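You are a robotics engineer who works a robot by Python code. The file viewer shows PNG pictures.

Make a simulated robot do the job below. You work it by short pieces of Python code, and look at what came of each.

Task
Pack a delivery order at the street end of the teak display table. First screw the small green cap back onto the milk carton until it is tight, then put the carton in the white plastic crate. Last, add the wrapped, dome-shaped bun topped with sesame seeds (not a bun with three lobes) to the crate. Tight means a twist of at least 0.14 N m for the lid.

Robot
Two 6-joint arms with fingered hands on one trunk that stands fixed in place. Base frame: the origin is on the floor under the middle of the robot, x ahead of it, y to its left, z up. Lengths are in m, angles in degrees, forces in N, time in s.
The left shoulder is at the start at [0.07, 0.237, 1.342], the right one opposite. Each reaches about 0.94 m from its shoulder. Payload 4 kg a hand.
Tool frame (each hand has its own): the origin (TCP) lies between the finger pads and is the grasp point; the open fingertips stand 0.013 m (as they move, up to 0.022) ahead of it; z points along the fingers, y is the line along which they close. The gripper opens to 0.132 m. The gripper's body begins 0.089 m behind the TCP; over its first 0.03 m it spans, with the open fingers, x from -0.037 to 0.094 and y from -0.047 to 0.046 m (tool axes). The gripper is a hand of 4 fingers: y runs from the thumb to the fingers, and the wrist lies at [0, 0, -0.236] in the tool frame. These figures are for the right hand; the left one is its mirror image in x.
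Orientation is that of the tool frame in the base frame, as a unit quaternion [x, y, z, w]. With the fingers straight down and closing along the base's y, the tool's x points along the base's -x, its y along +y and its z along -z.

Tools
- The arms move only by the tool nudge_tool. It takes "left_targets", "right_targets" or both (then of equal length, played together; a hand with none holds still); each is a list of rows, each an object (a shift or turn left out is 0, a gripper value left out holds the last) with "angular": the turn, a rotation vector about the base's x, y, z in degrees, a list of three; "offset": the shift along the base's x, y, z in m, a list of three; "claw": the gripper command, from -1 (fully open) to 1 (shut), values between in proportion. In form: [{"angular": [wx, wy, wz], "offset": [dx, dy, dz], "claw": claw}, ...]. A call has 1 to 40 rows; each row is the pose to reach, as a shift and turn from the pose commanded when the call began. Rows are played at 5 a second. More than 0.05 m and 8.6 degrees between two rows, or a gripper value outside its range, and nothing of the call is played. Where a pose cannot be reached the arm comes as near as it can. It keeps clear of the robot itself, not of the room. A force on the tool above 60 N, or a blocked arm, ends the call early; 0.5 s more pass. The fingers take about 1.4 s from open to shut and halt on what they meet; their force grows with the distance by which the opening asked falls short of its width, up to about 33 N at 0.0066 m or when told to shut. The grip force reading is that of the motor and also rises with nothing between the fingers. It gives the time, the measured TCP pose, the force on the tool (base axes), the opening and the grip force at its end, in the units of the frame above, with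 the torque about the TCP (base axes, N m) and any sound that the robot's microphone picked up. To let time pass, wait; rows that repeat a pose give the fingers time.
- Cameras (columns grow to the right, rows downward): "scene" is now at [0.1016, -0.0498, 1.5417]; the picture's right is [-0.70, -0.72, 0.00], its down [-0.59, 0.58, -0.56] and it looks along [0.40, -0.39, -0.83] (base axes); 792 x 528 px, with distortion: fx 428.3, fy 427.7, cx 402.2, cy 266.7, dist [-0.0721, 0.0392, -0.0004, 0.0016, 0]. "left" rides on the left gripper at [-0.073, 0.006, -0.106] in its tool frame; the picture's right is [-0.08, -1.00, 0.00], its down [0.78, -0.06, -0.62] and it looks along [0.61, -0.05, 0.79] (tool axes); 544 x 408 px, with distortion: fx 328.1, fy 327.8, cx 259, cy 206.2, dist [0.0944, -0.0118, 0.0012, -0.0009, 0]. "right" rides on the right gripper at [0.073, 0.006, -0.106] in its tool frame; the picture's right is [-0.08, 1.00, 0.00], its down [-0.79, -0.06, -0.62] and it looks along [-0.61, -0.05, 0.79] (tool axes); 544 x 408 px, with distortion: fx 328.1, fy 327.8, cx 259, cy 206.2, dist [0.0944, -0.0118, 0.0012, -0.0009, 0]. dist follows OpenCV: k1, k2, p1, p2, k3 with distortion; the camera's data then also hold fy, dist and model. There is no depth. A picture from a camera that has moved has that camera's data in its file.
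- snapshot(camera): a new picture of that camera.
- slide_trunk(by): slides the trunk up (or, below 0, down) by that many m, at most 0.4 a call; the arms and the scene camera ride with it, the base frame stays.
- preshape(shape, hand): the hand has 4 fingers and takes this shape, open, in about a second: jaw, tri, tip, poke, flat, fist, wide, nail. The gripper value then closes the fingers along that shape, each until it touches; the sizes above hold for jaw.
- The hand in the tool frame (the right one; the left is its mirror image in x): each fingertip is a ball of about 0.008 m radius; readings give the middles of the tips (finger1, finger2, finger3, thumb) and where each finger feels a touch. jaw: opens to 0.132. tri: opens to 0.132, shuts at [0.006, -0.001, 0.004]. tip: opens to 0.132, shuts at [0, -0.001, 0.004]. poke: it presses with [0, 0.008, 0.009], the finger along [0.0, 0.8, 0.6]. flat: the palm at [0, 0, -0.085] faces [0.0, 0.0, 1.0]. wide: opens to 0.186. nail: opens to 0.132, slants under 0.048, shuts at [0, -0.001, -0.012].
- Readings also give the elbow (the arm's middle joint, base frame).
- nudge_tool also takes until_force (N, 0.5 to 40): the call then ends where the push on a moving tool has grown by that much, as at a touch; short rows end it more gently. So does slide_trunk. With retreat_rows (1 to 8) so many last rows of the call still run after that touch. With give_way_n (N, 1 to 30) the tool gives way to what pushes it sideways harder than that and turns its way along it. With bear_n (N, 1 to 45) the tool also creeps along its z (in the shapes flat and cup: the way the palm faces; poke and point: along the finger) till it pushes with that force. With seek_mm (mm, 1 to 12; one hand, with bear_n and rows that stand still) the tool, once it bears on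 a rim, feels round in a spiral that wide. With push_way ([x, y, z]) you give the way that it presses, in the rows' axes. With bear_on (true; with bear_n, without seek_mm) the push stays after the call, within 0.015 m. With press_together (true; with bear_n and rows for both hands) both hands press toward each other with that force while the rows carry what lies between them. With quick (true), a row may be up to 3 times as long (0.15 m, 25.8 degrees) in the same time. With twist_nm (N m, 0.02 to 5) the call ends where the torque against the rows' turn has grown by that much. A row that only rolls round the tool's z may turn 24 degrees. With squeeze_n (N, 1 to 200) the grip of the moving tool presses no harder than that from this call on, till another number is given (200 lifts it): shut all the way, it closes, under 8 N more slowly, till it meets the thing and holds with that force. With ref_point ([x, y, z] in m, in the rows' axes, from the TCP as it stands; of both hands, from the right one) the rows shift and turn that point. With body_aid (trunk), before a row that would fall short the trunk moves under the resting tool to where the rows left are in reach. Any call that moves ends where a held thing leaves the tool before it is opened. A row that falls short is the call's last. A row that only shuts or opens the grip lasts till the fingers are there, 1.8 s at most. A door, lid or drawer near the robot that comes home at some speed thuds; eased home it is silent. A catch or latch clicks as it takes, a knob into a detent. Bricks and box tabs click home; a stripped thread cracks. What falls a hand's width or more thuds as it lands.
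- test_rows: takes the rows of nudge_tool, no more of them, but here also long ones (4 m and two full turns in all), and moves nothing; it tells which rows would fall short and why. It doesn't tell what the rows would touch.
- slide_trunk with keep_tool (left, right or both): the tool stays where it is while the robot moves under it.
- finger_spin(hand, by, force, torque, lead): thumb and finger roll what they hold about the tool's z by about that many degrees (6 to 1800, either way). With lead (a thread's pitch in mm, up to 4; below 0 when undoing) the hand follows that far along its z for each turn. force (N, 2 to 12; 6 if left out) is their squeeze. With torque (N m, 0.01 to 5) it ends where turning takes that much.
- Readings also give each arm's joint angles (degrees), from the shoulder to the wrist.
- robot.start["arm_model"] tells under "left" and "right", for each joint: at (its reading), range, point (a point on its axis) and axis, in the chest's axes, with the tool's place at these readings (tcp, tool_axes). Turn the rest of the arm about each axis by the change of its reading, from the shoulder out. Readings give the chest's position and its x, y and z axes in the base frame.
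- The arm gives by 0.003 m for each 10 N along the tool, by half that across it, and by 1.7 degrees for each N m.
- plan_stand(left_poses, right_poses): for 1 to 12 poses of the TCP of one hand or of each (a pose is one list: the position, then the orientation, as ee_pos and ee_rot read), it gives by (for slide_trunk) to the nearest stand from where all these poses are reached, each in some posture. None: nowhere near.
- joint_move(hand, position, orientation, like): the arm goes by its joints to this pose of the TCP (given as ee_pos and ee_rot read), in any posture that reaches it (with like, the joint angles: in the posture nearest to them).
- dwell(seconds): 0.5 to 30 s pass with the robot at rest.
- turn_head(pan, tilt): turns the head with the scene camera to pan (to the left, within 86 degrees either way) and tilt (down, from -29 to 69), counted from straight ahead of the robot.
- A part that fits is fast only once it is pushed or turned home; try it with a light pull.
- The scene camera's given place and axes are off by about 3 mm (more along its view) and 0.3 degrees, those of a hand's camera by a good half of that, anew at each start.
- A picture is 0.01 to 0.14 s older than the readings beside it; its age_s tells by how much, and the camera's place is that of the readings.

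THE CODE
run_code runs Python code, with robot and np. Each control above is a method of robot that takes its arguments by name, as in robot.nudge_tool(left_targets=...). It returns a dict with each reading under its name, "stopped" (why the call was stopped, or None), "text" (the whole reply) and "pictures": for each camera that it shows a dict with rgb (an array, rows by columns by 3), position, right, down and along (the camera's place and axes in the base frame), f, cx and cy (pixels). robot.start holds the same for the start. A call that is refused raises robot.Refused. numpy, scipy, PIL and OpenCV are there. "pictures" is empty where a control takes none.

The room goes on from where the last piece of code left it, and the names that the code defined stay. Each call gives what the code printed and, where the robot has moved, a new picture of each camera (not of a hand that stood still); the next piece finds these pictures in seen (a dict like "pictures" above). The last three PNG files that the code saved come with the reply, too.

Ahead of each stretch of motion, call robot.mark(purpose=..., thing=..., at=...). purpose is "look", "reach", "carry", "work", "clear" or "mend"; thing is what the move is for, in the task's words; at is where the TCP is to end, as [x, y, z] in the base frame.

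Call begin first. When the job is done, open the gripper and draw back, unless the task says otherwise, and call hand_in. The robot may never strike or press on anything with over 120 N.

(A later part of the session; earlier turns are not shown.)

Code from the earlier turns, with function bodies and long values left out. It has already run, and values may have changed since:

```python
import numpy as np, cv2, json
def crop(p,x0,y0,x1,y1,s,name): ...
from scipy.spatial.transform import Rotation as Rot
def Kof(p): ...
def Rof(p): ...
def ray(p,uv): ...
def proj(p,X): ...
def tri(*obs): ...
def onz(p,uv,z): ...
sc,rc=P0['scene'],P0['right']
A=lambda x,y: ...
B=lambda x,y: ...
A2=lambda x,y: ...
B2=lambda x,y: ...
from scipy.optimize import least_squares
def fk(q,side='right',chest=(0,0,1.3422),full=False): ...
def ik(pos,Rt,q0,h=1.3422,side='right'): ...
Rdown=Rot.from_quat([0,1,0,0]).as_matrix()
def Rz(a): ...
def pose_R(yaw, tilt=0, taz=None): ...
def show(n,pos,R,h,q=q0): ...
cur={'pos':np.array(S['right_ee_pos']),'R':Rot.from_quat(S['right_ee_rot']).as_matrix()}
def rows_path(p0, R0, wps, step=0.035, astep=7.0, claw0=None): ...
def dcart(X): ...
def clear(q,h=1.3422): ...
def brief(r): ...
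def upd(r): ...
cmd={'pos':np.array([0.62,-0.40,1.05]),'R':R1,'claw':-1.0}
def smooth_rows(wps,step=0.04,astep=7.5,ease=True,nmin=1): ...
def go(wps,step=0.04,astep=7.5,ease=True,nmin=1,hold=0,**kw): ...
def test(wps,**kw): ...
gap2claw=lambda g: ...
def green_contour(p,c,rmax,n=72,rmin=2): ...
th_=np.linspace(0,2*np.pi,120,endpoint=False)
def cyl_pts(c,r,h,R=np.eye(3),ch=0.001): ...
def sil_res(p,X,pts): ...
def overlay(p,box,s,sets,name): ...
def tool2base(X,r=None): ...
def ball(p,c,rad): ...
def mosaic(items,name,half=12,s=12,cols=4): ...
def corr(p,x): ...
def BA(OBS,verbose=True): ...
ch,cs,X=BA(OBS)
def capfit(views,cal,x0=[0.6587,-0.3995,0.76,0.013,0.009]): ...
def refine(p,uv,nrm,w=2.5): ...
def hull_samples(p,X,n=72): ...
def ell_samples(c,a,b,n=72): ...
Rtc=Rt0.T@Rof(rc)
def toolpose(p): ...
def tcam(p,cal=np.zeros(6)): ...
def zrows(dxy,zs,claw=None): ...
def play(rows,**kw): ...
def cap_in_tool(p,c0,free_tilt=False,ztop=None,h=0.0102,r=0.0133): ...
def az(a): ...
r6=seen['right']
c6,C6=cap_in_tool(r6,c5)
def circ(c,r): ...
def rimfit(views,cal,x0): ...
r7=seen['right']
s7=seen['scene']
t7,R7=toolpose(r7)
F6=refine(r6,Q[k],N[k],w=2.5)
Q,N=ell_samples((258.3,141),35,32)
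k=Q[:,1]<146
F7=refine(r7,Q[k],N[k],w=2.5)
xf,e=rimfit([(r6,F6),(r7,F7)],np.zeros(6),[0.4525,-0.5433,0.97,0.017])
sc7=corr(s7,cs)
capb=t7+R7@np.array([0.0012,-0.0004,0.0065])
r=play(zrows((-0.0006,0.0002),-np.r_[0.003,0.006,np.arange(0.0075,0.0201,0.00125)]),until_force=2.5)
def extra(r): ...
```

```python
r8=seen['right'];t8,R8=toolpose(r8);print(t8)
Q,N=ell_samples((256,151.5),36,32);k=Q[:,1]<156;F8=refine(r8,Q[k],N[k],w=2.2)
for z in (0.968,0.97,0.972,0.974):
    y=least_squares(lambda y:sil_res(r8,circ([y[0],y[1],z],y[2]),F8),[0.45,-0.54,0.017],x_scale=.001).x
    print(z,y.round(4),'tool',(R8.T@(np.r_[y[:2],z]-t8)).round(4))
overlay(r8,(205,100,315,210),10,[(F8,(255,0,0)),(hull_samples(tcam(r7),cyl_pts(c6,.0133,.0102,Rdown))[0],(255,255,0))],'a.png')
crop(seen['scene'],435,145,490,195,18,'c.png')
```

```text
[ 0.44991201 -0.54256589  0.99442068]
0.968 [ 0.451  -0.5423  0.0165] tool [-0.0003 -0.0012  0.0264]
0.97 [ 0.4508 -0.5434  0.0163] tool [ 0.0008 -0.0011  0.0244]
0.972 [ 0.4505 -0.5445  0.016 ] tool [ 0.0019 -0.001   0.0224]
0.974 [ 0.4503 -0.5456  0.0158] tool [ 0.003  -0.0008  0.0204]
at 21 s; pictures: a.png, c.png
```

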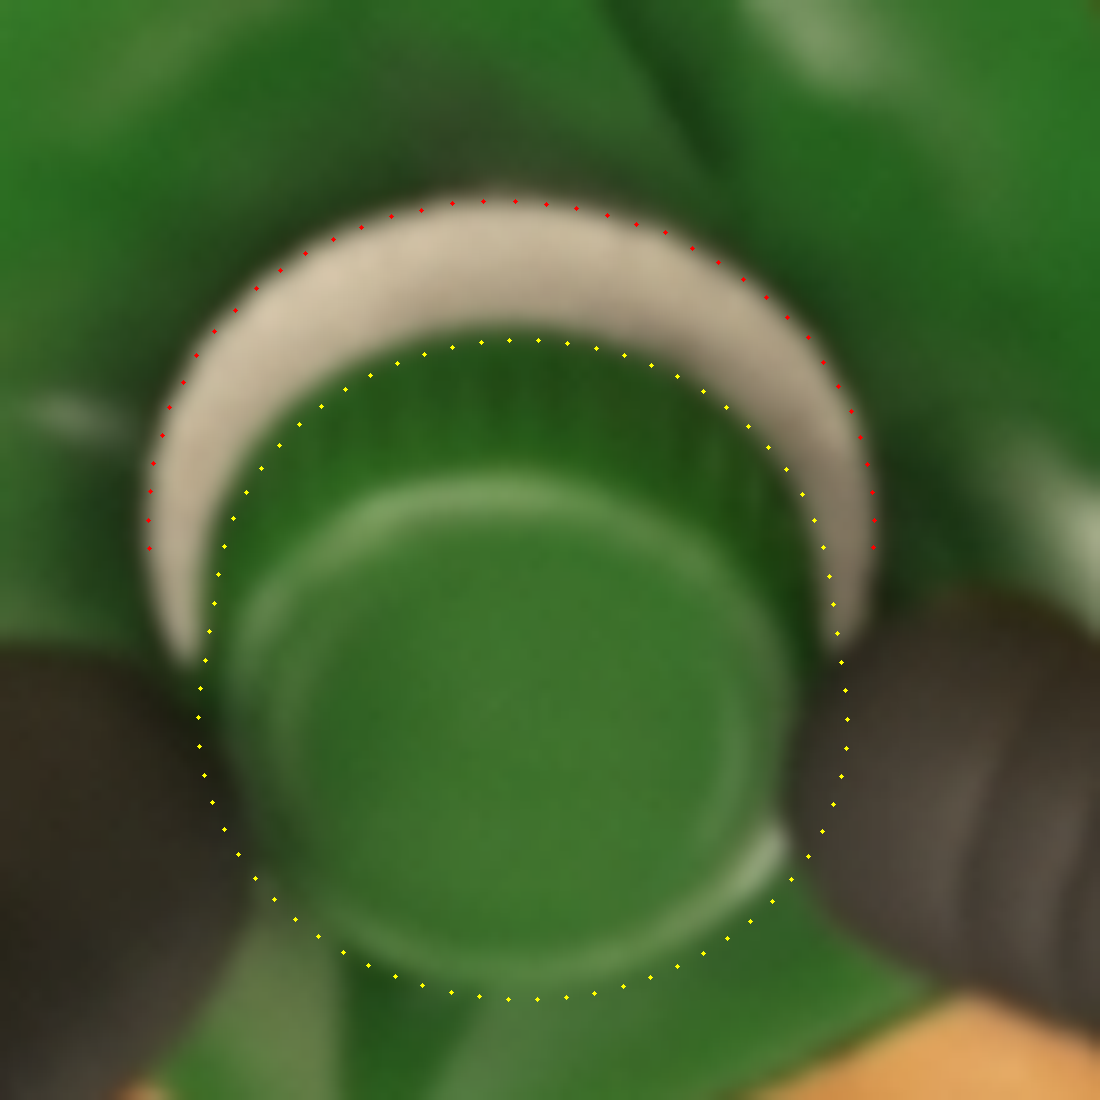

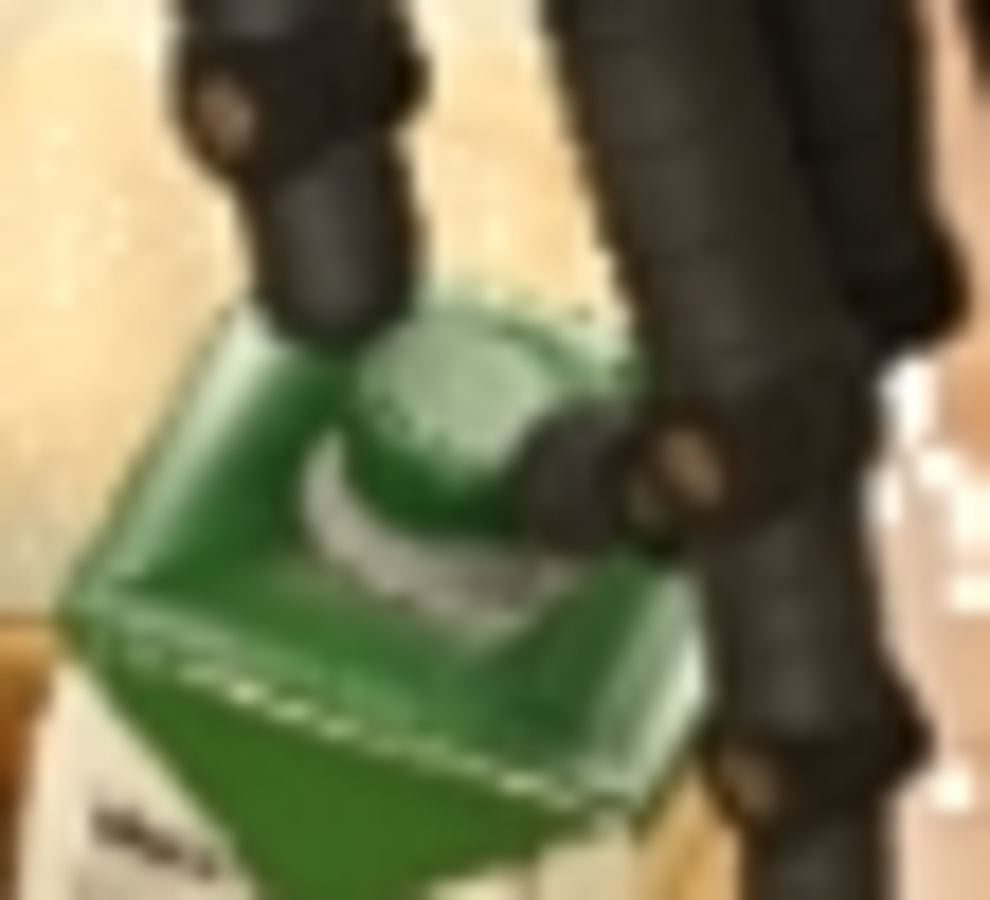

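```python
robot.mark(purpose='work',thing='small green cap',at=[0.4505,-0.5425,0.989])
def turn(angs,ctool=(0.001,-0.0027,0.0),**kw):
    ref=cur['R']@np.array(ctool);ref[2]=0
    rows=[{'angular':[0,0,-float(a)]} for a in angs]
    r=upd(robot.nudge_tool(right_targets=rows,ref_point=list(map(float,ref)),**kw));cmd['pos'],cmd['R']=cur['pos'].copy(),cur['R'].copy();brief(r);extra(r)
    y=cur['R'][:,1];print('yaw',round(np.degrees(np.arctan2(-y[0],y[1])),1));return r
try:
    r=turn(np.r_[6,np.arange(16,167,10)],bear_n=4,twist_nm=0.1)
except robot.Refused as e:
    print('refused',e);r=turn(np.arange(8,169,8),bear_n=4,twist_nm=0.1)
print(r['text'][-600:])
```

```text
stopped None
clock 25.2
right_ee_pos [0.4531, -0.5464, 0.9938]
right_ee_rot [0.67, 0.742, -0.003, 0.002]
right_force [-0.5, -2.2, 3.4]
right_torque [0.0, 0.04, 0.03]
right_finger_gap 0.0262
right_grip_force 8.2
right_fingertips [[0.0229, 0.0775, 0.0041], [-0.001, 0.016, 0.0038], [-0.0228, 0.0778, 0.0043], [-0.0005, -0.0223, 0.0031]]
right_joint angles [4.6, 65.1, 0.0, 98.4, 65.7, -98.2, 1.8]
chest position [0.0001, -0.0006, 1.3425]
['right_touch: [-, [0.001, 0.0109, 0.0049], -, [0.0001, -0.016, 0.0055]]', "right joints allow a turn about the tool's z of: [170.0, -170.0]"]
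yaw -84.2
ght_grip_force: 8.2
right_shape: tip
right_fingertips: [[0.0229, 0.0775, 0.0041], [-0.001, 0.016, 0.0038], [-0.0228, 0.0778, 0.0043], [-0.0005, -0.0223, 0.0031]]
right_touch: [-, [0.001, 0.0109, 0.0049], -, [0.0001, -0.016, 0.0055]]
right_joint angles: [4.6, 65.1, 0.0, 98.4, 65.7, -98.2, 1.8]
right_elbow: [0.1146, -0.5644, 1.1952]
right joints allow a turn about the tool's z of: [170.0, -170.0]
trunk travel left (down, up): [-0.824, 0.116]
chest position: [0.0001, -0.0006, 1.3425]
chest axes: [[1.0, 0.0003, 0.0001], [-0.0003, 1.0, 0.0001], [-0.0001, -0.0001, 1.0]]
head pan, tilt: [-44.2, 55.8]
at 25 s; pictures: scene, right
```

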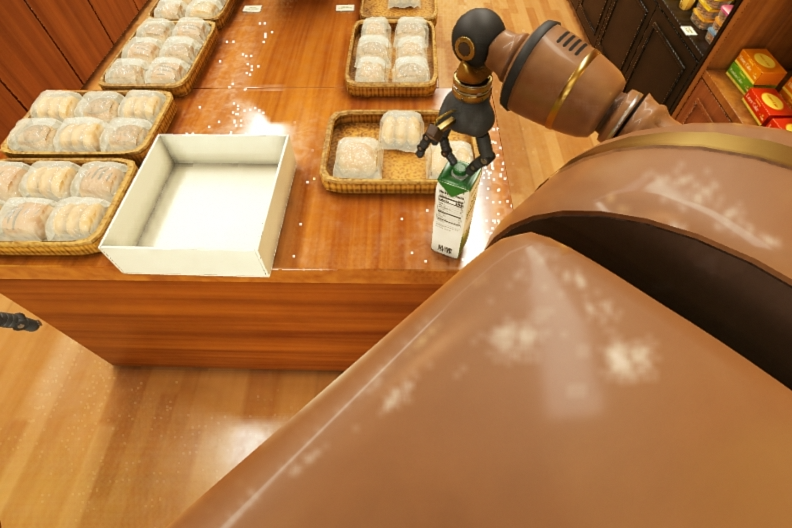

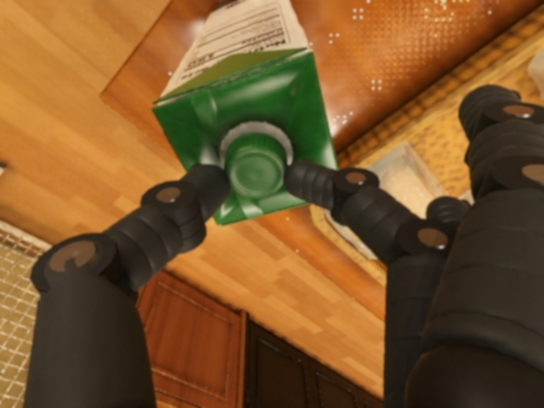

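```python
def flange_check(p,name='a.png',c=(256,153.5)):
    t,R=toolpose(p);Q,N=ell_samples(c,36.5,32);k=Q[:,1]<c[1]+3;F=refine(p,Q[k],N[k],w=2.2)
    for z in (0.97,0.971,0.972):
        y=least_squares(lambda y:sil_res(p,circ([y[0],y[1],z],y[2]),F),[0.45,-0.54,0.017],x_scale=.001,loss='soft_l1',f_scale=.3).x
        print(z,y.round(4),'tool',(R.T@(np.r_[y[:2],z]-t)).round(4))
    overlay(p,(205,100,315,210),10,[(F,(255,0,0)),(hull_samples(tcam(r7),cyl_pts(c6,.0133,.0102,Rdown))[0],(255,255,0))],name);print('tcp',t.round(4))
r9=seen['right'];flange_check(r9)
crop(seen['scene'],420,135,500,270,7,'c.png')
```

```text
0.97 [ 0.4533 -0.5458  0.0163] tool [ 0.0009 -0.001   0.0228]
0.971 [ 0.4533 -0.5453  0.0162] tool [ 0.0014 -0.0009  0.0218]
0.972 [ 0.4533 -0.5447  0.0161] tool [ 0.002  -0.0009  0.0208]
tcp [ 0.4545 -0.5464  0.9928]
at 25 s; pictures: a.png, c.png
```

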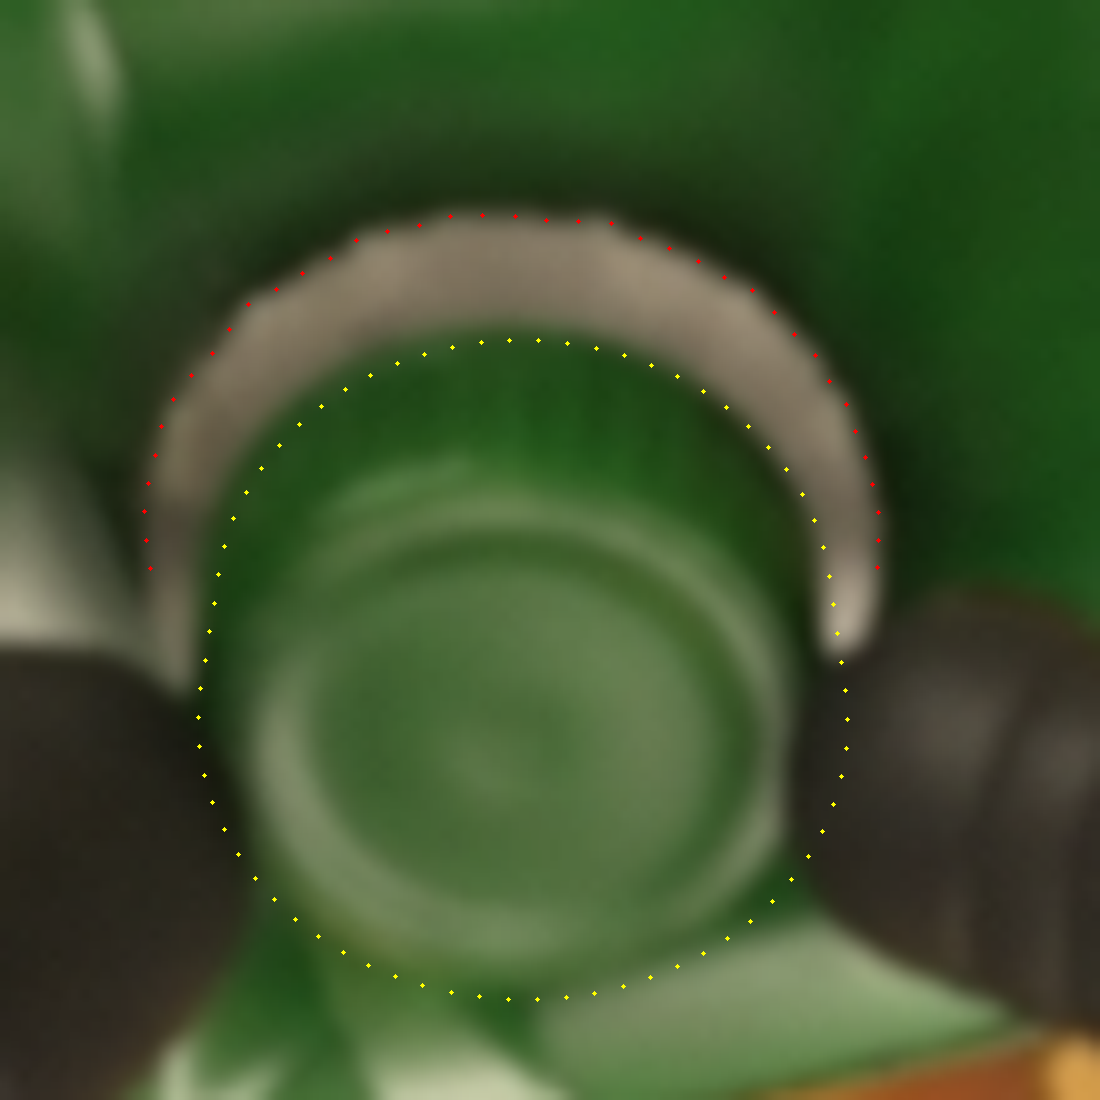

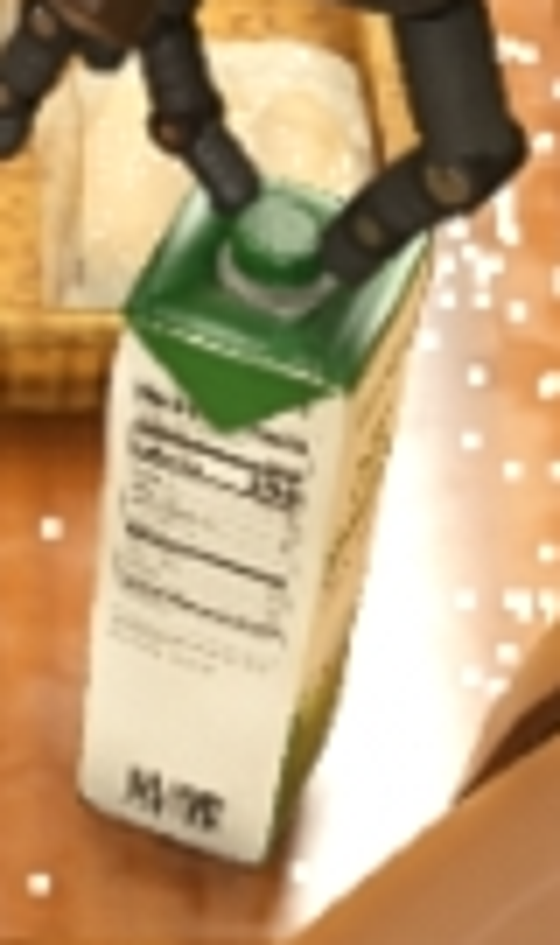

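```python
def turn(angs,ctool=(0.0018,-0.0027,0.0),shift=(0,0,0),**kw):
    ref=cur['R']@np.array(ctool);ref[2]=0
    rows=[{'angular':[0,0,-float(a)],'offset':list(map(float,np.array(shift)*min(1,(i+1)/3)))} for i,a in enumerate(angs)]
    r=upd(robot.nudge_tool(right_targets=rows,ref_point=list(map(float,ref)),**kw));cmd['pos'],cmd['R']=cur['pos'].copy(),cur['R'].copy();brief(r);extra(r)
    y=cur['R'][:,1];print('yaw',round(np.degrees(np.arctan2(-y[0],y[1])),1));return r
r=turn(np.r_[6,np.arange(16,157,10),162],shift=(0,-0.0015,0),bear_n=4,twist_nm=0.1)
```

```text
stopped None
clock 29.1
right_ee_pos [0.448, -0.5443, 0.9901]
right_ee_rot [0.839, -0.543, -0.001, 0.001]
right_force [0.2, 1.2, 1.7]
right_torque [0.04, -0.02, 0.02]
right_finger_gap 0.0124
right_grip_force 3.4
right_fingertips [[0.0229, 0.0775, 0.0041], [-0.0005, 0.0072, 0.0019], [-0.0228, 0.0778, 0.0043], [-0.0002, -0.0127, 0.0018]]
right_joint angles [2.3, 67.1, 0.0, 99.4, 67.7, -95.9, 164.6]
chest position [0.0009, -0.0005, 1.3425]
['right_touch: [-, -, -, [0.0085, -0.0103, 0.0036]]', "right joints allow a turn about the tool's z of: [0.0, -330.0]"]
yaw 114.2
at 29 s; pictures: scene, right
```

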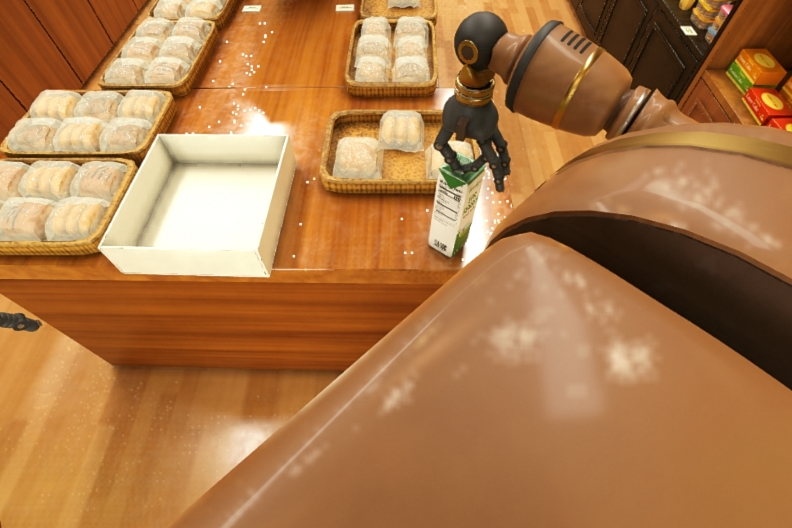

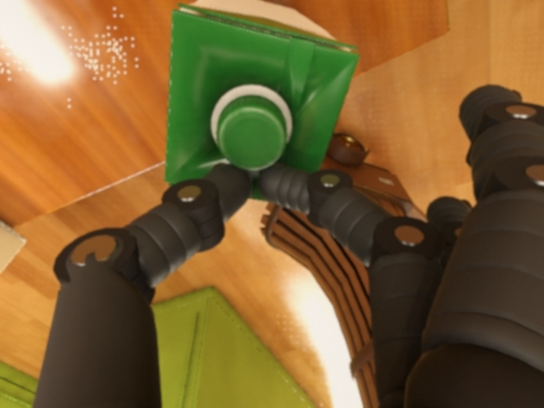

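```python
r10=seen['right'];s10=seen['scene'];t10,R10=toolpose(r10);print(t10);print(r['text'].split('right_ee_pos')[1])
crop(s10,410,125,520,275,7,'c.png');crop(r10,150,0,370,230,5,'a.png')
Q,N=ell_samples((251.5,121),40.5,37);k=Q[:,1]<135;F=refine(r10,Q[k],N[k],w=2.2)
y=least_squares(lambda y:sil_res(r10,circ(y,0.0163),F),[0.455,-0.56,0.971],x_scale=.001,loss='soft_l1',f_scale=.3).x;print(y,R10.T@(y-t10))
```

```text
[ 0.44862697 -0.54424894  0.99094918]
: [0.448, -0.5443, 0.9901]
right_ee_rot: [0.839, -0.543, -0.001, 0.001]
right_force: [0.2, 1.2, 1.7]
right_torque: [0.04, -0.02, 0.02]
right_finger_gap: 0.0124
right_grip_force: 3.4
right_shape: tip
right_fingertips: [[0.0229, 0.0775, 0.0041], [-0.0005, 0.0072, 0.0019], [-0.0228, 0.0778, 0.0043], [-0.0002, -0.0127, 0.0018]]
right_touch: [-, -, -, [0.0085, -0.0103, 0.0036]]
right_joint angles: [2.3, 67.1, 0.0, 99.4, 67.7, -95.9, 164.6]
right_elbow: [0.103, -0.5692, 1.2034]
right joints allow a turn about the tool's z of: [0.0, -330.0]
trunk travel left (down, up): [-0.824, 0.116]
chest position: [0.0009, -0.0005, 1.3425]
chest axes: [[1.0, -0.0002, -0.0005], [0.0002, 1.0, 0.0], [0.0005, 0.0, 1.0]]
head pan, tilt: [-44.2, 55.8]
[ 0.45678916 -0.55910901  0.97229828] [ 0.01694988 -0.00139151  0.01860281]
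at 29 s; pictures: c.png, a.png
```

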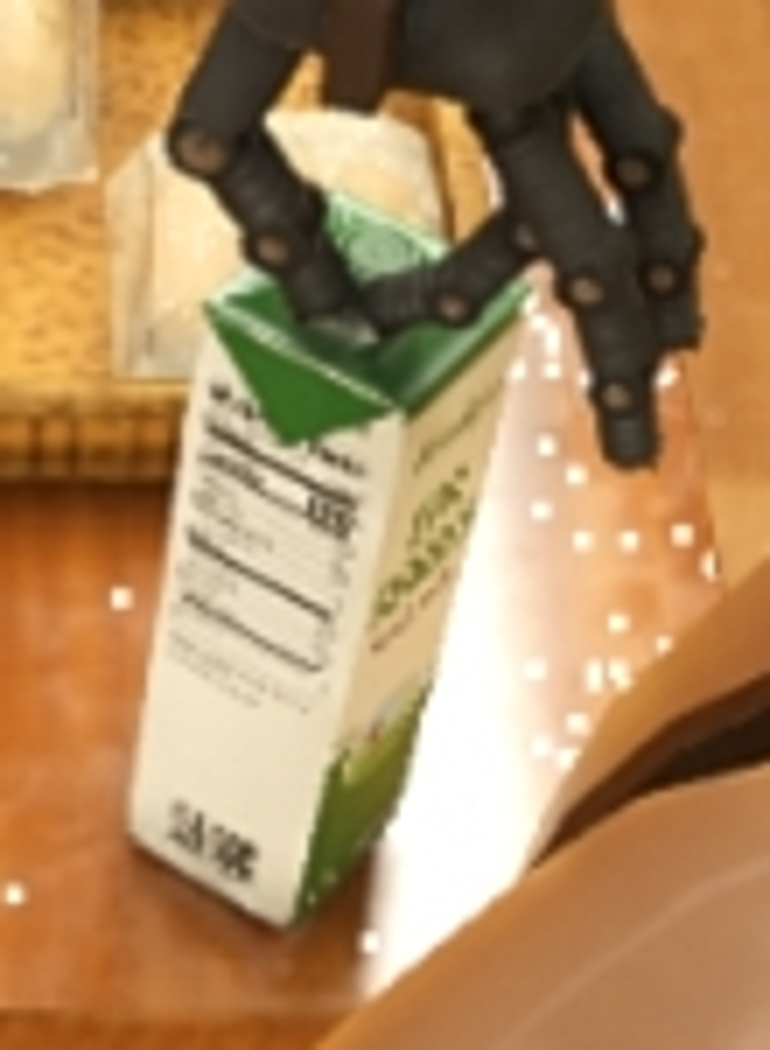

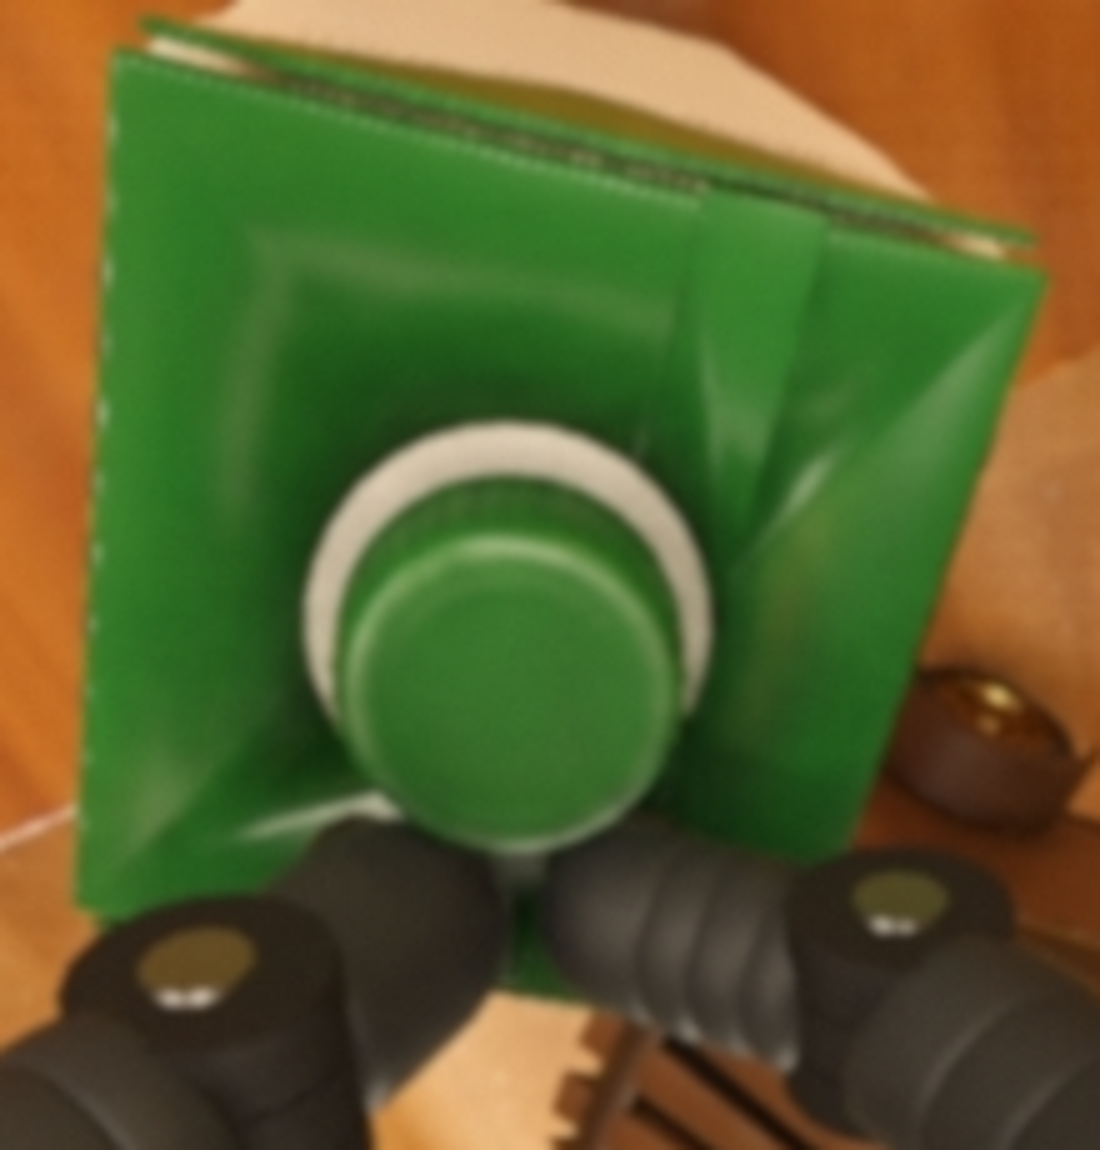

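```python
s10c=corr(s10,cs);Sx=lambda x,y:(410+(x+.5)/7-.5,125+(y+.5)/7-.5)
b1,b2=onz(s10c,Sx(126,838),0.75),onz(s10c,Sx(287,930),0.75);print('foot',b1,b2,np.linalg.norm(b1-b2))
b1,b2=onz(s10c,Sx(126,838),0.7545),onz(s10c,Sx(287,930),0.7545);print('foot if raised',b1,b2,np.linalg.norm(b1-b2))
Hx=lambda x,y:(150+(x+.5)/5-.5,(y+.5)/5-.5)
def boxfit(obs,x0,a=0.0315):
    def f(x):
        R=Rot.from_rotvec([x[3],x[4],0]).as_matrix()@Rz(x[5]);return np.concatenate([(proj(p,x[:3]+R@(np.array(l)*[x[6],x[6],1]))[0]-uv)*w for p,l,uv,w in obs])
    s=least_squares(f,list(x0)+[a],x_scale=[.001]*3+[.01,.01,1,.001]);x=s.x;R=Rot.from_rotvec([x[3],x[4],0]).as_matrix()@Rz(x[5])
    print('top',x[:3].round(4),'tilt',np.degrees(x[3:5]).round(1),'yaw',x[5].round(1),'half',x[6].round(4),'foot',(x[:3]+R@[0,0,-0.22]).round(4),'res',s.fun.round(1));return x
obs=[(r10,(1,-1,0),Hx(110,45),1),(r10,(-1,-1,0),Hx(1050,273),1),(r10,(1,1,0),Hx(75,912),1),
(s10c,(1,1,0),Sx(205,305),1),(s10c,(-1,1,0),Sx(405,415),1),(s10c,(-1,-1,0),Sx(535,287),1),(s10c,(1,1,-.22),Sx(126,838),1),(s10c,(-1,1,-.22),Sx(287,930),1)]
xb=boxfit(obs,[0.456,-0.559,0.97,0,0,10])
scc=corr(sc,cs)
xb0=boxfit([(scc,(1,1,0),A(692,497),1),(scc,(-1,1,0),A(856,551),1),(scc,(-1,-1,0),A(908,437),1),(scc,(1,-1,0),A(753,391),1),(scc,(1,1,-.22),A(657,848),1),(scc,(-1,1,-.22),A(790,893),1),(rc,(1,1,0),B(578,381),1),(rc,(-1,1,0),B(451,192),1),(rc,(-1,-1,0),B(273,290),1),(rc,(1,-1,0),B(417,461),1),(rc,(1,1,-.22),B(645,190),1),(rc,(-1,1,-.22),B(574,55),1)],[0.452,-0.543,0.97,0,0,21])
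```

```text
foot [ 0.4845 -0.502   0.75  ] [ 0.4225 -0.5122  0.75  ] 0.06283343059232084
foot if raised [ 0.4823 -0.4994  0.7545] [ 0.4207 -0.5096  0.7545] 0.06243877000710375
top [ 0.4565 -0.5582  0.9699] tilt [5.1 0.1] yaw 7.7 half 0.0335 foot [ 0.4562 -0.5388  0.7508] res [ 0.3  0.2 -0.5 -0.1 -0.8  0.   0.6 -0.1  1.8  0.1  1.6  0.9 -0.3 -1.   0.9  0.7]
top [ 0.451  -0.5441  0.9675] tilt [0.2 0. ] yaw 21.9 half 0.0322 foot [ 0.451  -0.5433  0.7475] res [ 0.8  0.6  0.7 -0.1  0.9  0.4  0.3  0.3  1.2 -0.2  1.1  0.1  0.   1.2 -0.4  0.2  0.8 -0.3  0.5  0.   1.   1.1 -0.2 -0.1]
at 29 s; pictures: none, as the robot has not moved
```

```python
Rb=Rot.from_rotvec([xb[3],xb[4],0]).as_matrix()
def circR(c,r,R): return np.array(c)+r*np.c_[np.cos(th_),np.sin(th_),0*th_]@R.T
y=least_squares(lambda y:sil_res(r10,circR(y,0.0163,Rb),F),[0.455,-0.56,0.971],x_scale=.001,loss='soft_l1',f_scale=.3).x;print('flange',y,R10.T@(y-t10))
sets=[(proj(r10,circR(y,0.0163,Rb))[::2],(255,0,0))]
for hh,col in ((0.011,(0,0,255)),(0.014,(255,255,0)),(0.017,(0,255,255))):
    sets.append((hull_samples(r10,cyl_pts(y+Rb[:,2]*hh,.0133,.0102,Rb))[0],col))
overlay(r10,(200,75,305,180),10,sets,'a.png')
for p,FF,nm in ((r8,F8,'b.png'),):
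    y8=least_squares(lambda y:sil_res(p,circ(y,0.0163),FF),[0.45,-0.54,0.971],x_scale=.001,loss='soft_l1',f_scale=.3).x;print(y8)
    sets=[(proj(p,circ(y8,0.0163))[::2],(255,0,0))]
    for hh,col in ((0.011,(0,0,255)),(0.014,(255,255,0)),(0.017,(0,255,255))):
        sets.append((hull_samples(p,cyl_pts(y8+[0,0,hh],.0133,.0102))[0],col))
    overlay(p,(205,105,310,210),10,sets,nm)
```

```text
flange [ 0.45673639 -0.558948    0.97275481] [ 0.0167801  -0.00140871  0.01814673]
[ 0.450804   -0.54335595  0.96988573]
at 29 s; pictures: a.png, b.png
```

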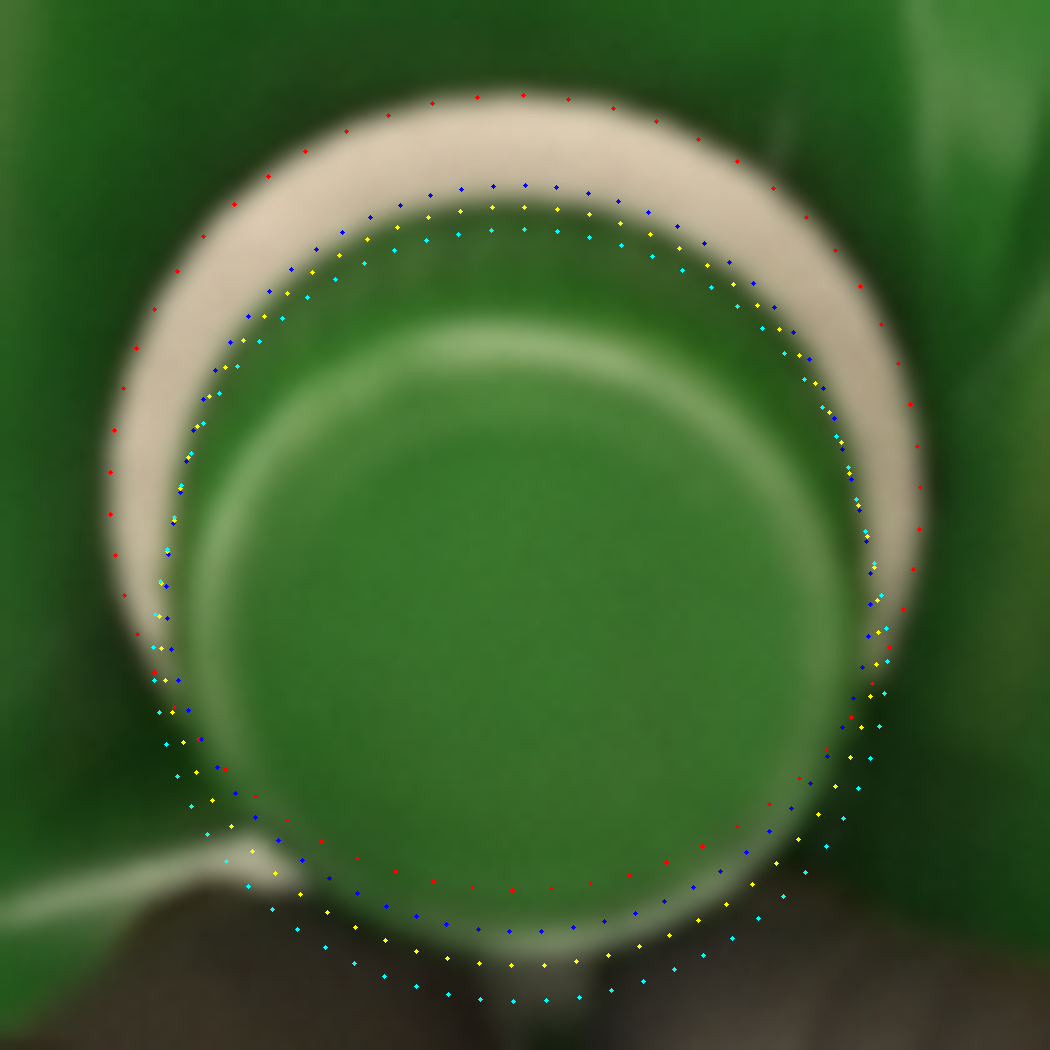

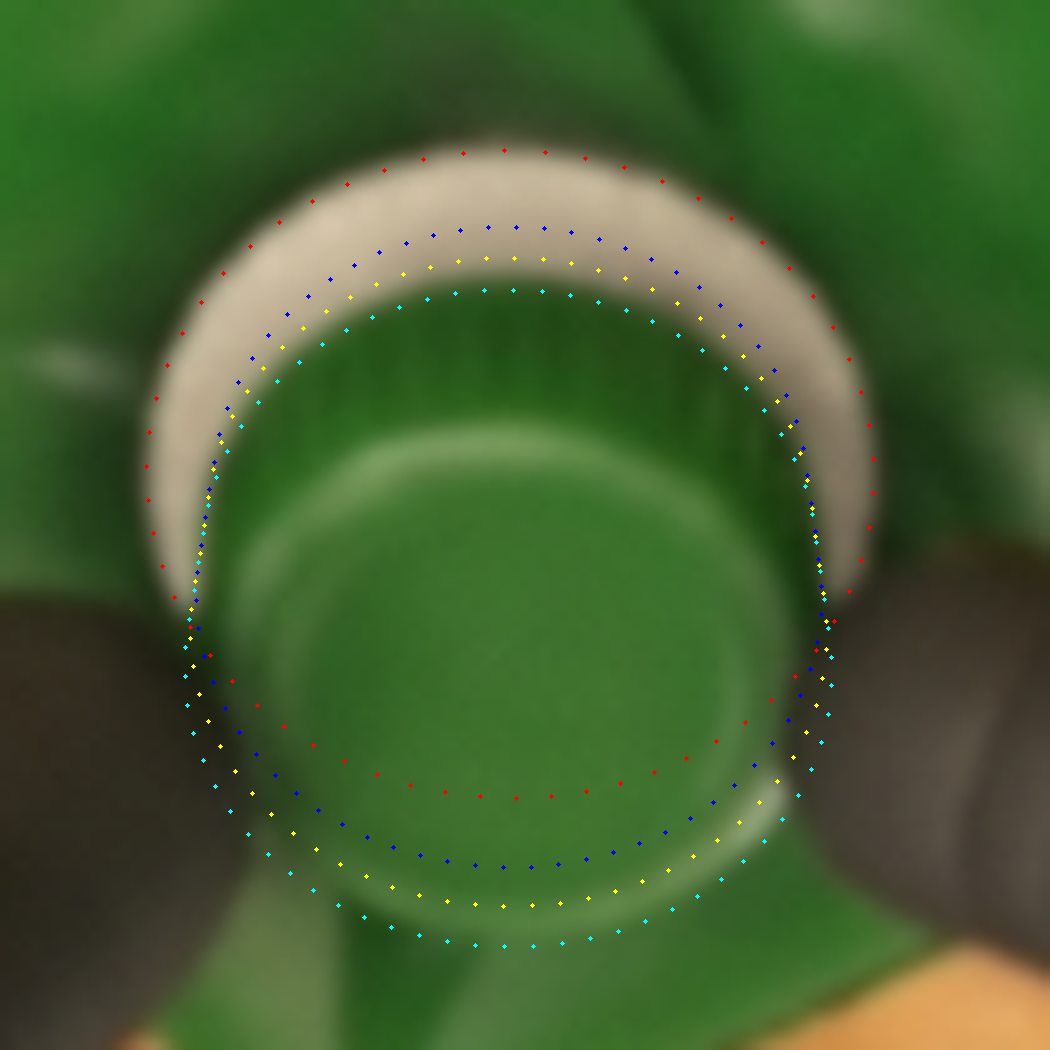

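```python
robot.mark(purpose='mend',thing='milk carton',at=[0.449,-0.522,0.991])
cmd['pos'],cmd['R']=t10.copy(),pose_R(114.2)
rows=[{'offset':[0,float(y),0.0002]} for y in (0.002,0.005,0.008,0.011,0.014,0.0165,0.0185,0.0205,0.0225)]
rows+=[{'offset':[0.0005,0.024,0.005],'claw':gap2claw(0.02)},{'offset':[0.002,0.022,0.013],'claw':gap2claw(0.04)},{'offset':[0.005,0.014,0.018],'claw':gap2claw(0.05)}]
rows+=[{'offset':[0.0072,0.0065,0.019],'claw':gap2claw(0.05)}]
r=play(rows);extra(r)
```

```text
stopped None
clock 32.2
right_ee_pos [0.455, -0.5395, 1.0083]
right_ee_rot [0.84, -0.543, -0.001, 0.0]
right_force [-0.3, -0.2, -1.1]
right_torque [-0.02, -0.02, -0.02]
right_finger_gap 0.0487
right_grip_force 0.1
right_fingertips [[0.023, 0.1036, -0.0125], [0.0, 0.0328, 0.0053], [-0.0227, 0.1023, -0.0115], [-0.0006, -0.034, 0.004]]
right_joint angles [5.8, 65.9, 0.0, 99.8, 67.2, -99.8, 164.9]
chest position [0.0007, -0.0007, 1.3425]
["right joints allow a turn about the tool's z of: [0.0, -330.0]"]
at 32 s; pictures: scene, right
```

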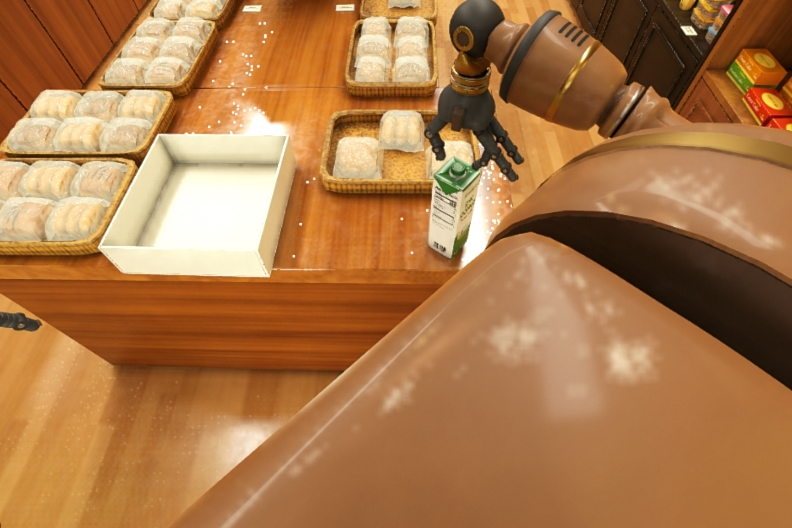

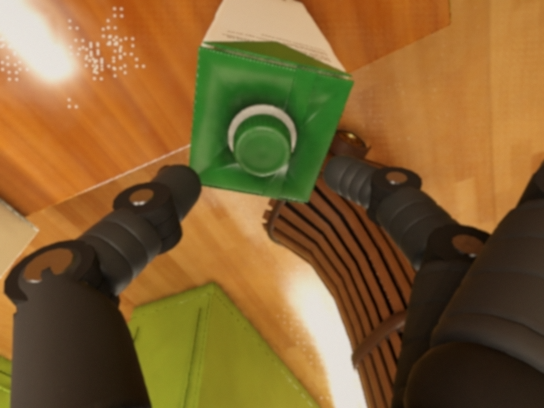

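```python
r11=seen['right'];s11=seen['scene'];t11,R11=toolpose(r11)
def flange_fit(p,guess,r=0.0163,zs=(0.969,0.970,0.971)):
    t,R=toolpose(p);y=np.array(guess,float)
    for it in range(3):
        Q,N=hull_samples(p,circ(y,r));c=proj(p,y)[0];k=Q[:,1]<c[1]+3;F=refine(p,Q[k],N[k],w=3.5 if it==0 else 2.2)
        y=least_squares(lambda y:sil_res(p,circ(y,r),F),y,x_scale=.001,loss='soft_l1',f_scale=.3).x
    print('free',y.round(4),'tcp',t.round(4))
    for z in zs:
        v=least_squares(lambda y:sil_res(p,circ([y[0],y[1],z],y[2]),F),[y[0],y[1],r],x_scale=.001,loss='soft_l1',f_scale=.3).x
        print(z,v.round(4),'tool',(R.T@(np.r_[v[:2],z]-t)).round(4))
    return y,F
y11,F11=flange_fit(r11,onz(r11,(262.5,135),0.97))
overlay(r11,(205,85,320,195),9,[(F11,(255,0,0)),(hull_samples(r11,cyl_pts(y11+[0,0,.0138],.0133,.0102))[0],(255,255,0))],'a.png')
```

```text
free [ 0.4553 -0.5416  0.9709] tcp [ 0.4563 -0.5393  1.0091]
0.969 [ 0.4549 -0.5407  0.0165] tool [0.0009 0.0018 0.0401]
0.97 [ 0.4551 -0.5412  0.0164] tool [0.0014 0.0018 0.0391]
0.971 [ 0.4553 -0.5416  0.0163] tool [0.0019 0.0018 0.0381]
at 32 s; pictures: a.png
```

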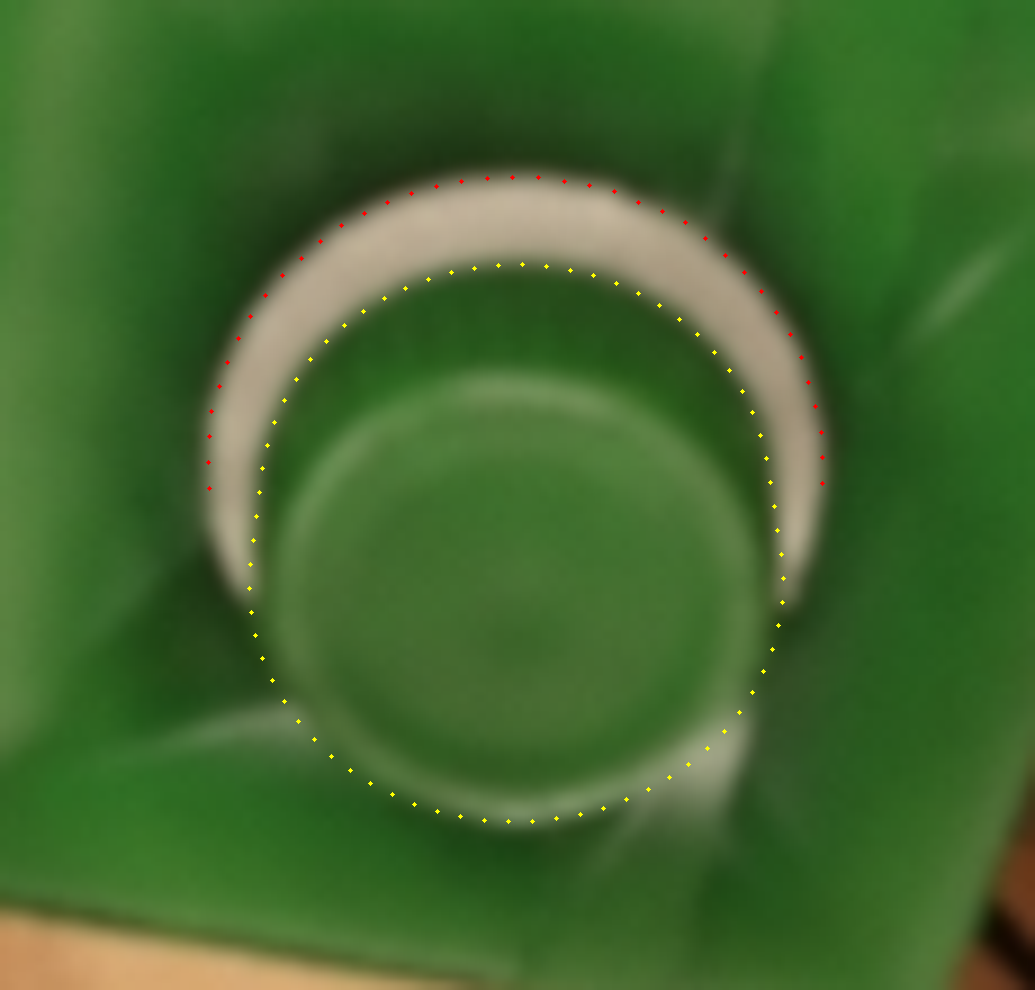

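```python
robot.mark(purpose='reach',thing='small green cap',at=[0.4556,-0.5396,0.987])
angs=np.r_[12,np.arange(35,266,23),270,270]
zs=np.r_[np.linspace(0,-0.012,12),-0.018,-0.0215]
rows=[{'angular':[0,0,float(a)],'offset':[-0.0007*min(1,i/6),-0.0003*min(1,i/6),float(z)],'claw':gap2claw(0.05-0.01*i/13)} for i,(a,z) in enumerate(zip(angs,zs))]
print(len(angs),len(zs),robot.test_rows(right_targets=rows)['text'])
cmd['pos']=t11.copy();r=play(rows);extra(r)
```

```text
14 14 every row is in reach
right fingertips at the last pose, as now bent (base frame): [[0.392, -0.454, 1.0], [0.442, -0.509, 0.982], [0.434, -0.436, 1.0], [0.469, -0.57, 0.984]]
stopped None
clock 35.6
right_ee_pos [0.454, -0.5382, 0.988]
right_ee_rot [-0.208, 0.978, 0.001, -0.002]
right_force [0.3, 0.3, -0.5]
right_torque [-0.05, 0.02, 0.01]
right_finger_gap 0.0399
right_grip_force 0.0
right_fingertips [[0.023, 0.1036, -0.0125], [0.0, 0.0279, 0.0056], [-0.0227, 0.1023, -0.0115], [0.0, -0.0302, 0.0036]]
right_joint angles [4.8, 63.8, 0.0, 98.8, 64.9, -98.7, -106.0]
chest position [0.0002, 0.0005, 1.3419]
["right joints allow a turn about the tool's z of: [270.0, -60.0]"]
at 36 s; pictures: scene, right
```

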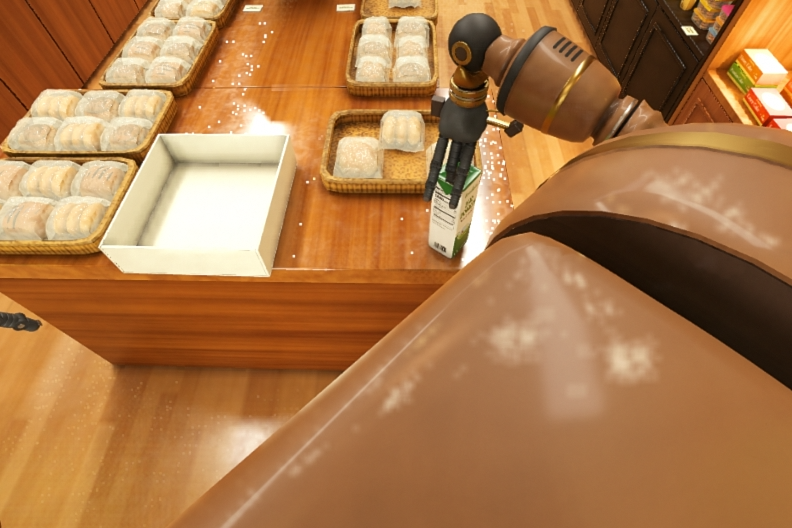

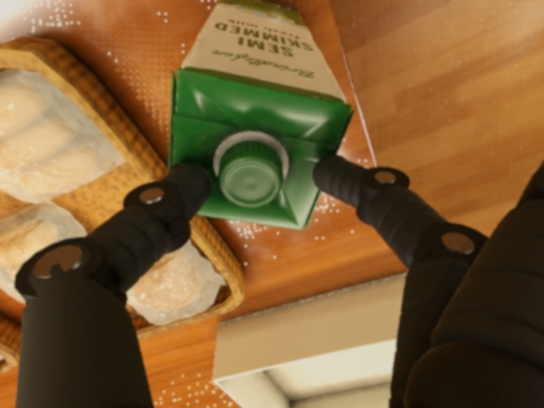

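```python
r12=seen['right'];t12,R12=toolpose(r12)
y12,F12=flange_fit(r12,onz(r12,(251,162),0.9705))
overlay(r12,(170,110,350,230),6,[(F12,(255,0,0)),(hull_samples(r12,cyl_pts(y12+[0,0,.0138],.0133,.0102))[0],(255,255,0))]+[(ball(tcam(r12),np.array(t),.008),(0,255,255)) for t in np.array(r['right_fingertips'])[[1,3]]],'a.png')
# joint estimate of flange and camera offset from two yaws
def f(x):
    cal=np.r_[x[4:7],0,0,0]
    return np.r_[sil_res(corr(r11,cal),circ(x[:3],x[3]),F11)/1.5,sil_res(corr(r12,cal),circ(x[:3],x[3]),F12)/1.5,x[4:7]/.0015]
s=least_squares(f,[0.456,-0.541,0.9705,0.0163,0,0,0],x_scale=.001);print(s.x.round(4),'in tool',(R12.T@(s.x[:3]-t12)).round(4),'cam offset in tool',(Rtc@s.x[4:7]).round(4))
```

```text
free [ 0.457  -0.5403  0.9718] tcp [ 0.4554 -0.5375  0.9883]
0.969 [ 0.4586 -0.5398  0.0167] tool [-0.0019 -0.0034  0.0193]
0.97 [ 0.458  -0.54    0.0165] tool [-0.0013 -0.0034  0.0183]
0.971 [ 0.4574 -0.5401  0.0164] tool [-0.0007 -0.0033  0.0173]
[ 0.4569 -0.5418  0.9728  0.0161 -0.0015  0.0001  0.0001] in tool [ 0.0004 -0.0046  0.0155] cam offset in tool [-0.     -0.0015 -0.    ]
at 36 s; pictures: a.png
```

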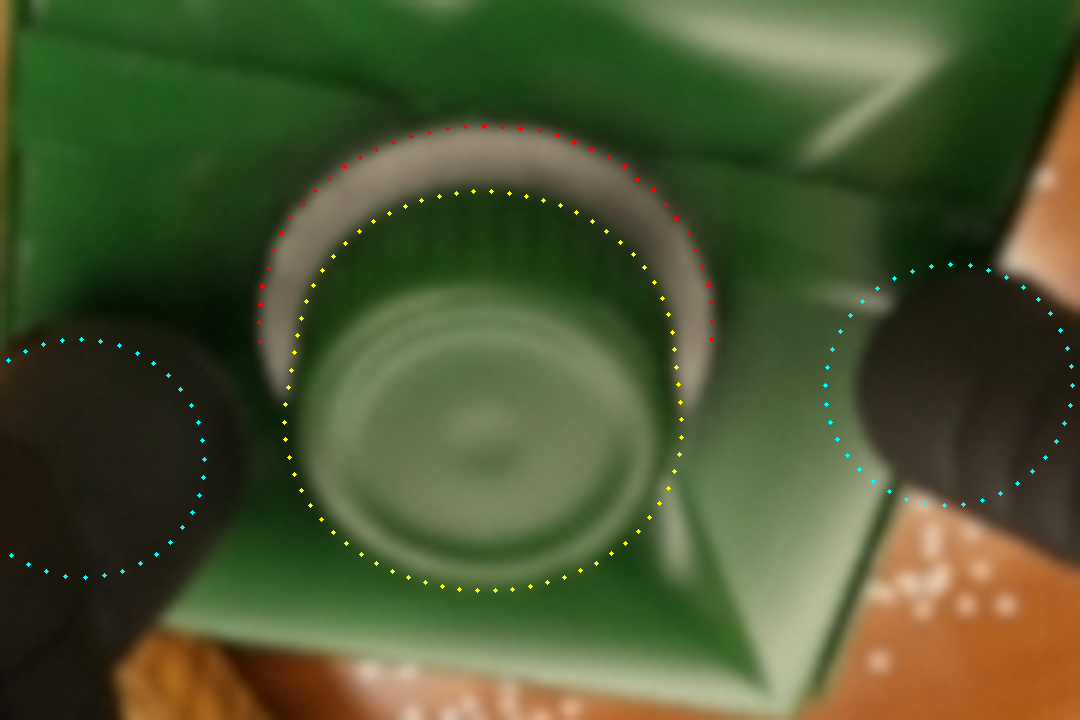

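```python
d=[0.0011,-0.0025,-0.001]
cmd['pos']=t12.copy()
r=play([{'offset':d,'claw':gap2claw(0.036)},{'offset':d,'claw':gap2claw(0.031)},{'offset':d,'claw':1.0},{'offset':d,'claw':1.0},{'offset':d,'claw':1.0}],squeeze_n=22);extra(r)
```

```text
stopped None
clock 38.5
right_ee_pos [0.4566, -0.5404, 0.9861]
right_ee_rot [-0.208, 0.978, 0.003, -0.002]
right_force [-0.7, 1.4, -1.9]
right_torque [0.03, 0.03, 0.04]
right_finger_gap 0.0228
right_grip_force 21.9
right_fingertips [[0.0229, 0.0885, -0.0003], [0.0001, 0.0182, 0.0051], [-0.0228, 0.0885, -0.001], [0.0002, -0.0188, 0.0031]]
right_joint angles [5.5, 63.0, 0.0, 97.7, 64.2, -99.1, -107.0]
chest position [0.0, -0.0011, 1.3412]
['right_mean force: [-0.05, 0.25, -0.08]', 'right_touch: [-, [-0.0001, 0.0139, 0.0039], -, [0.0008, -0.0127, 0.0017]]', "right joints allow a turn about the tool's z of: [270.0, -60.0]"]
at 38 s; pictures: scene, right
```

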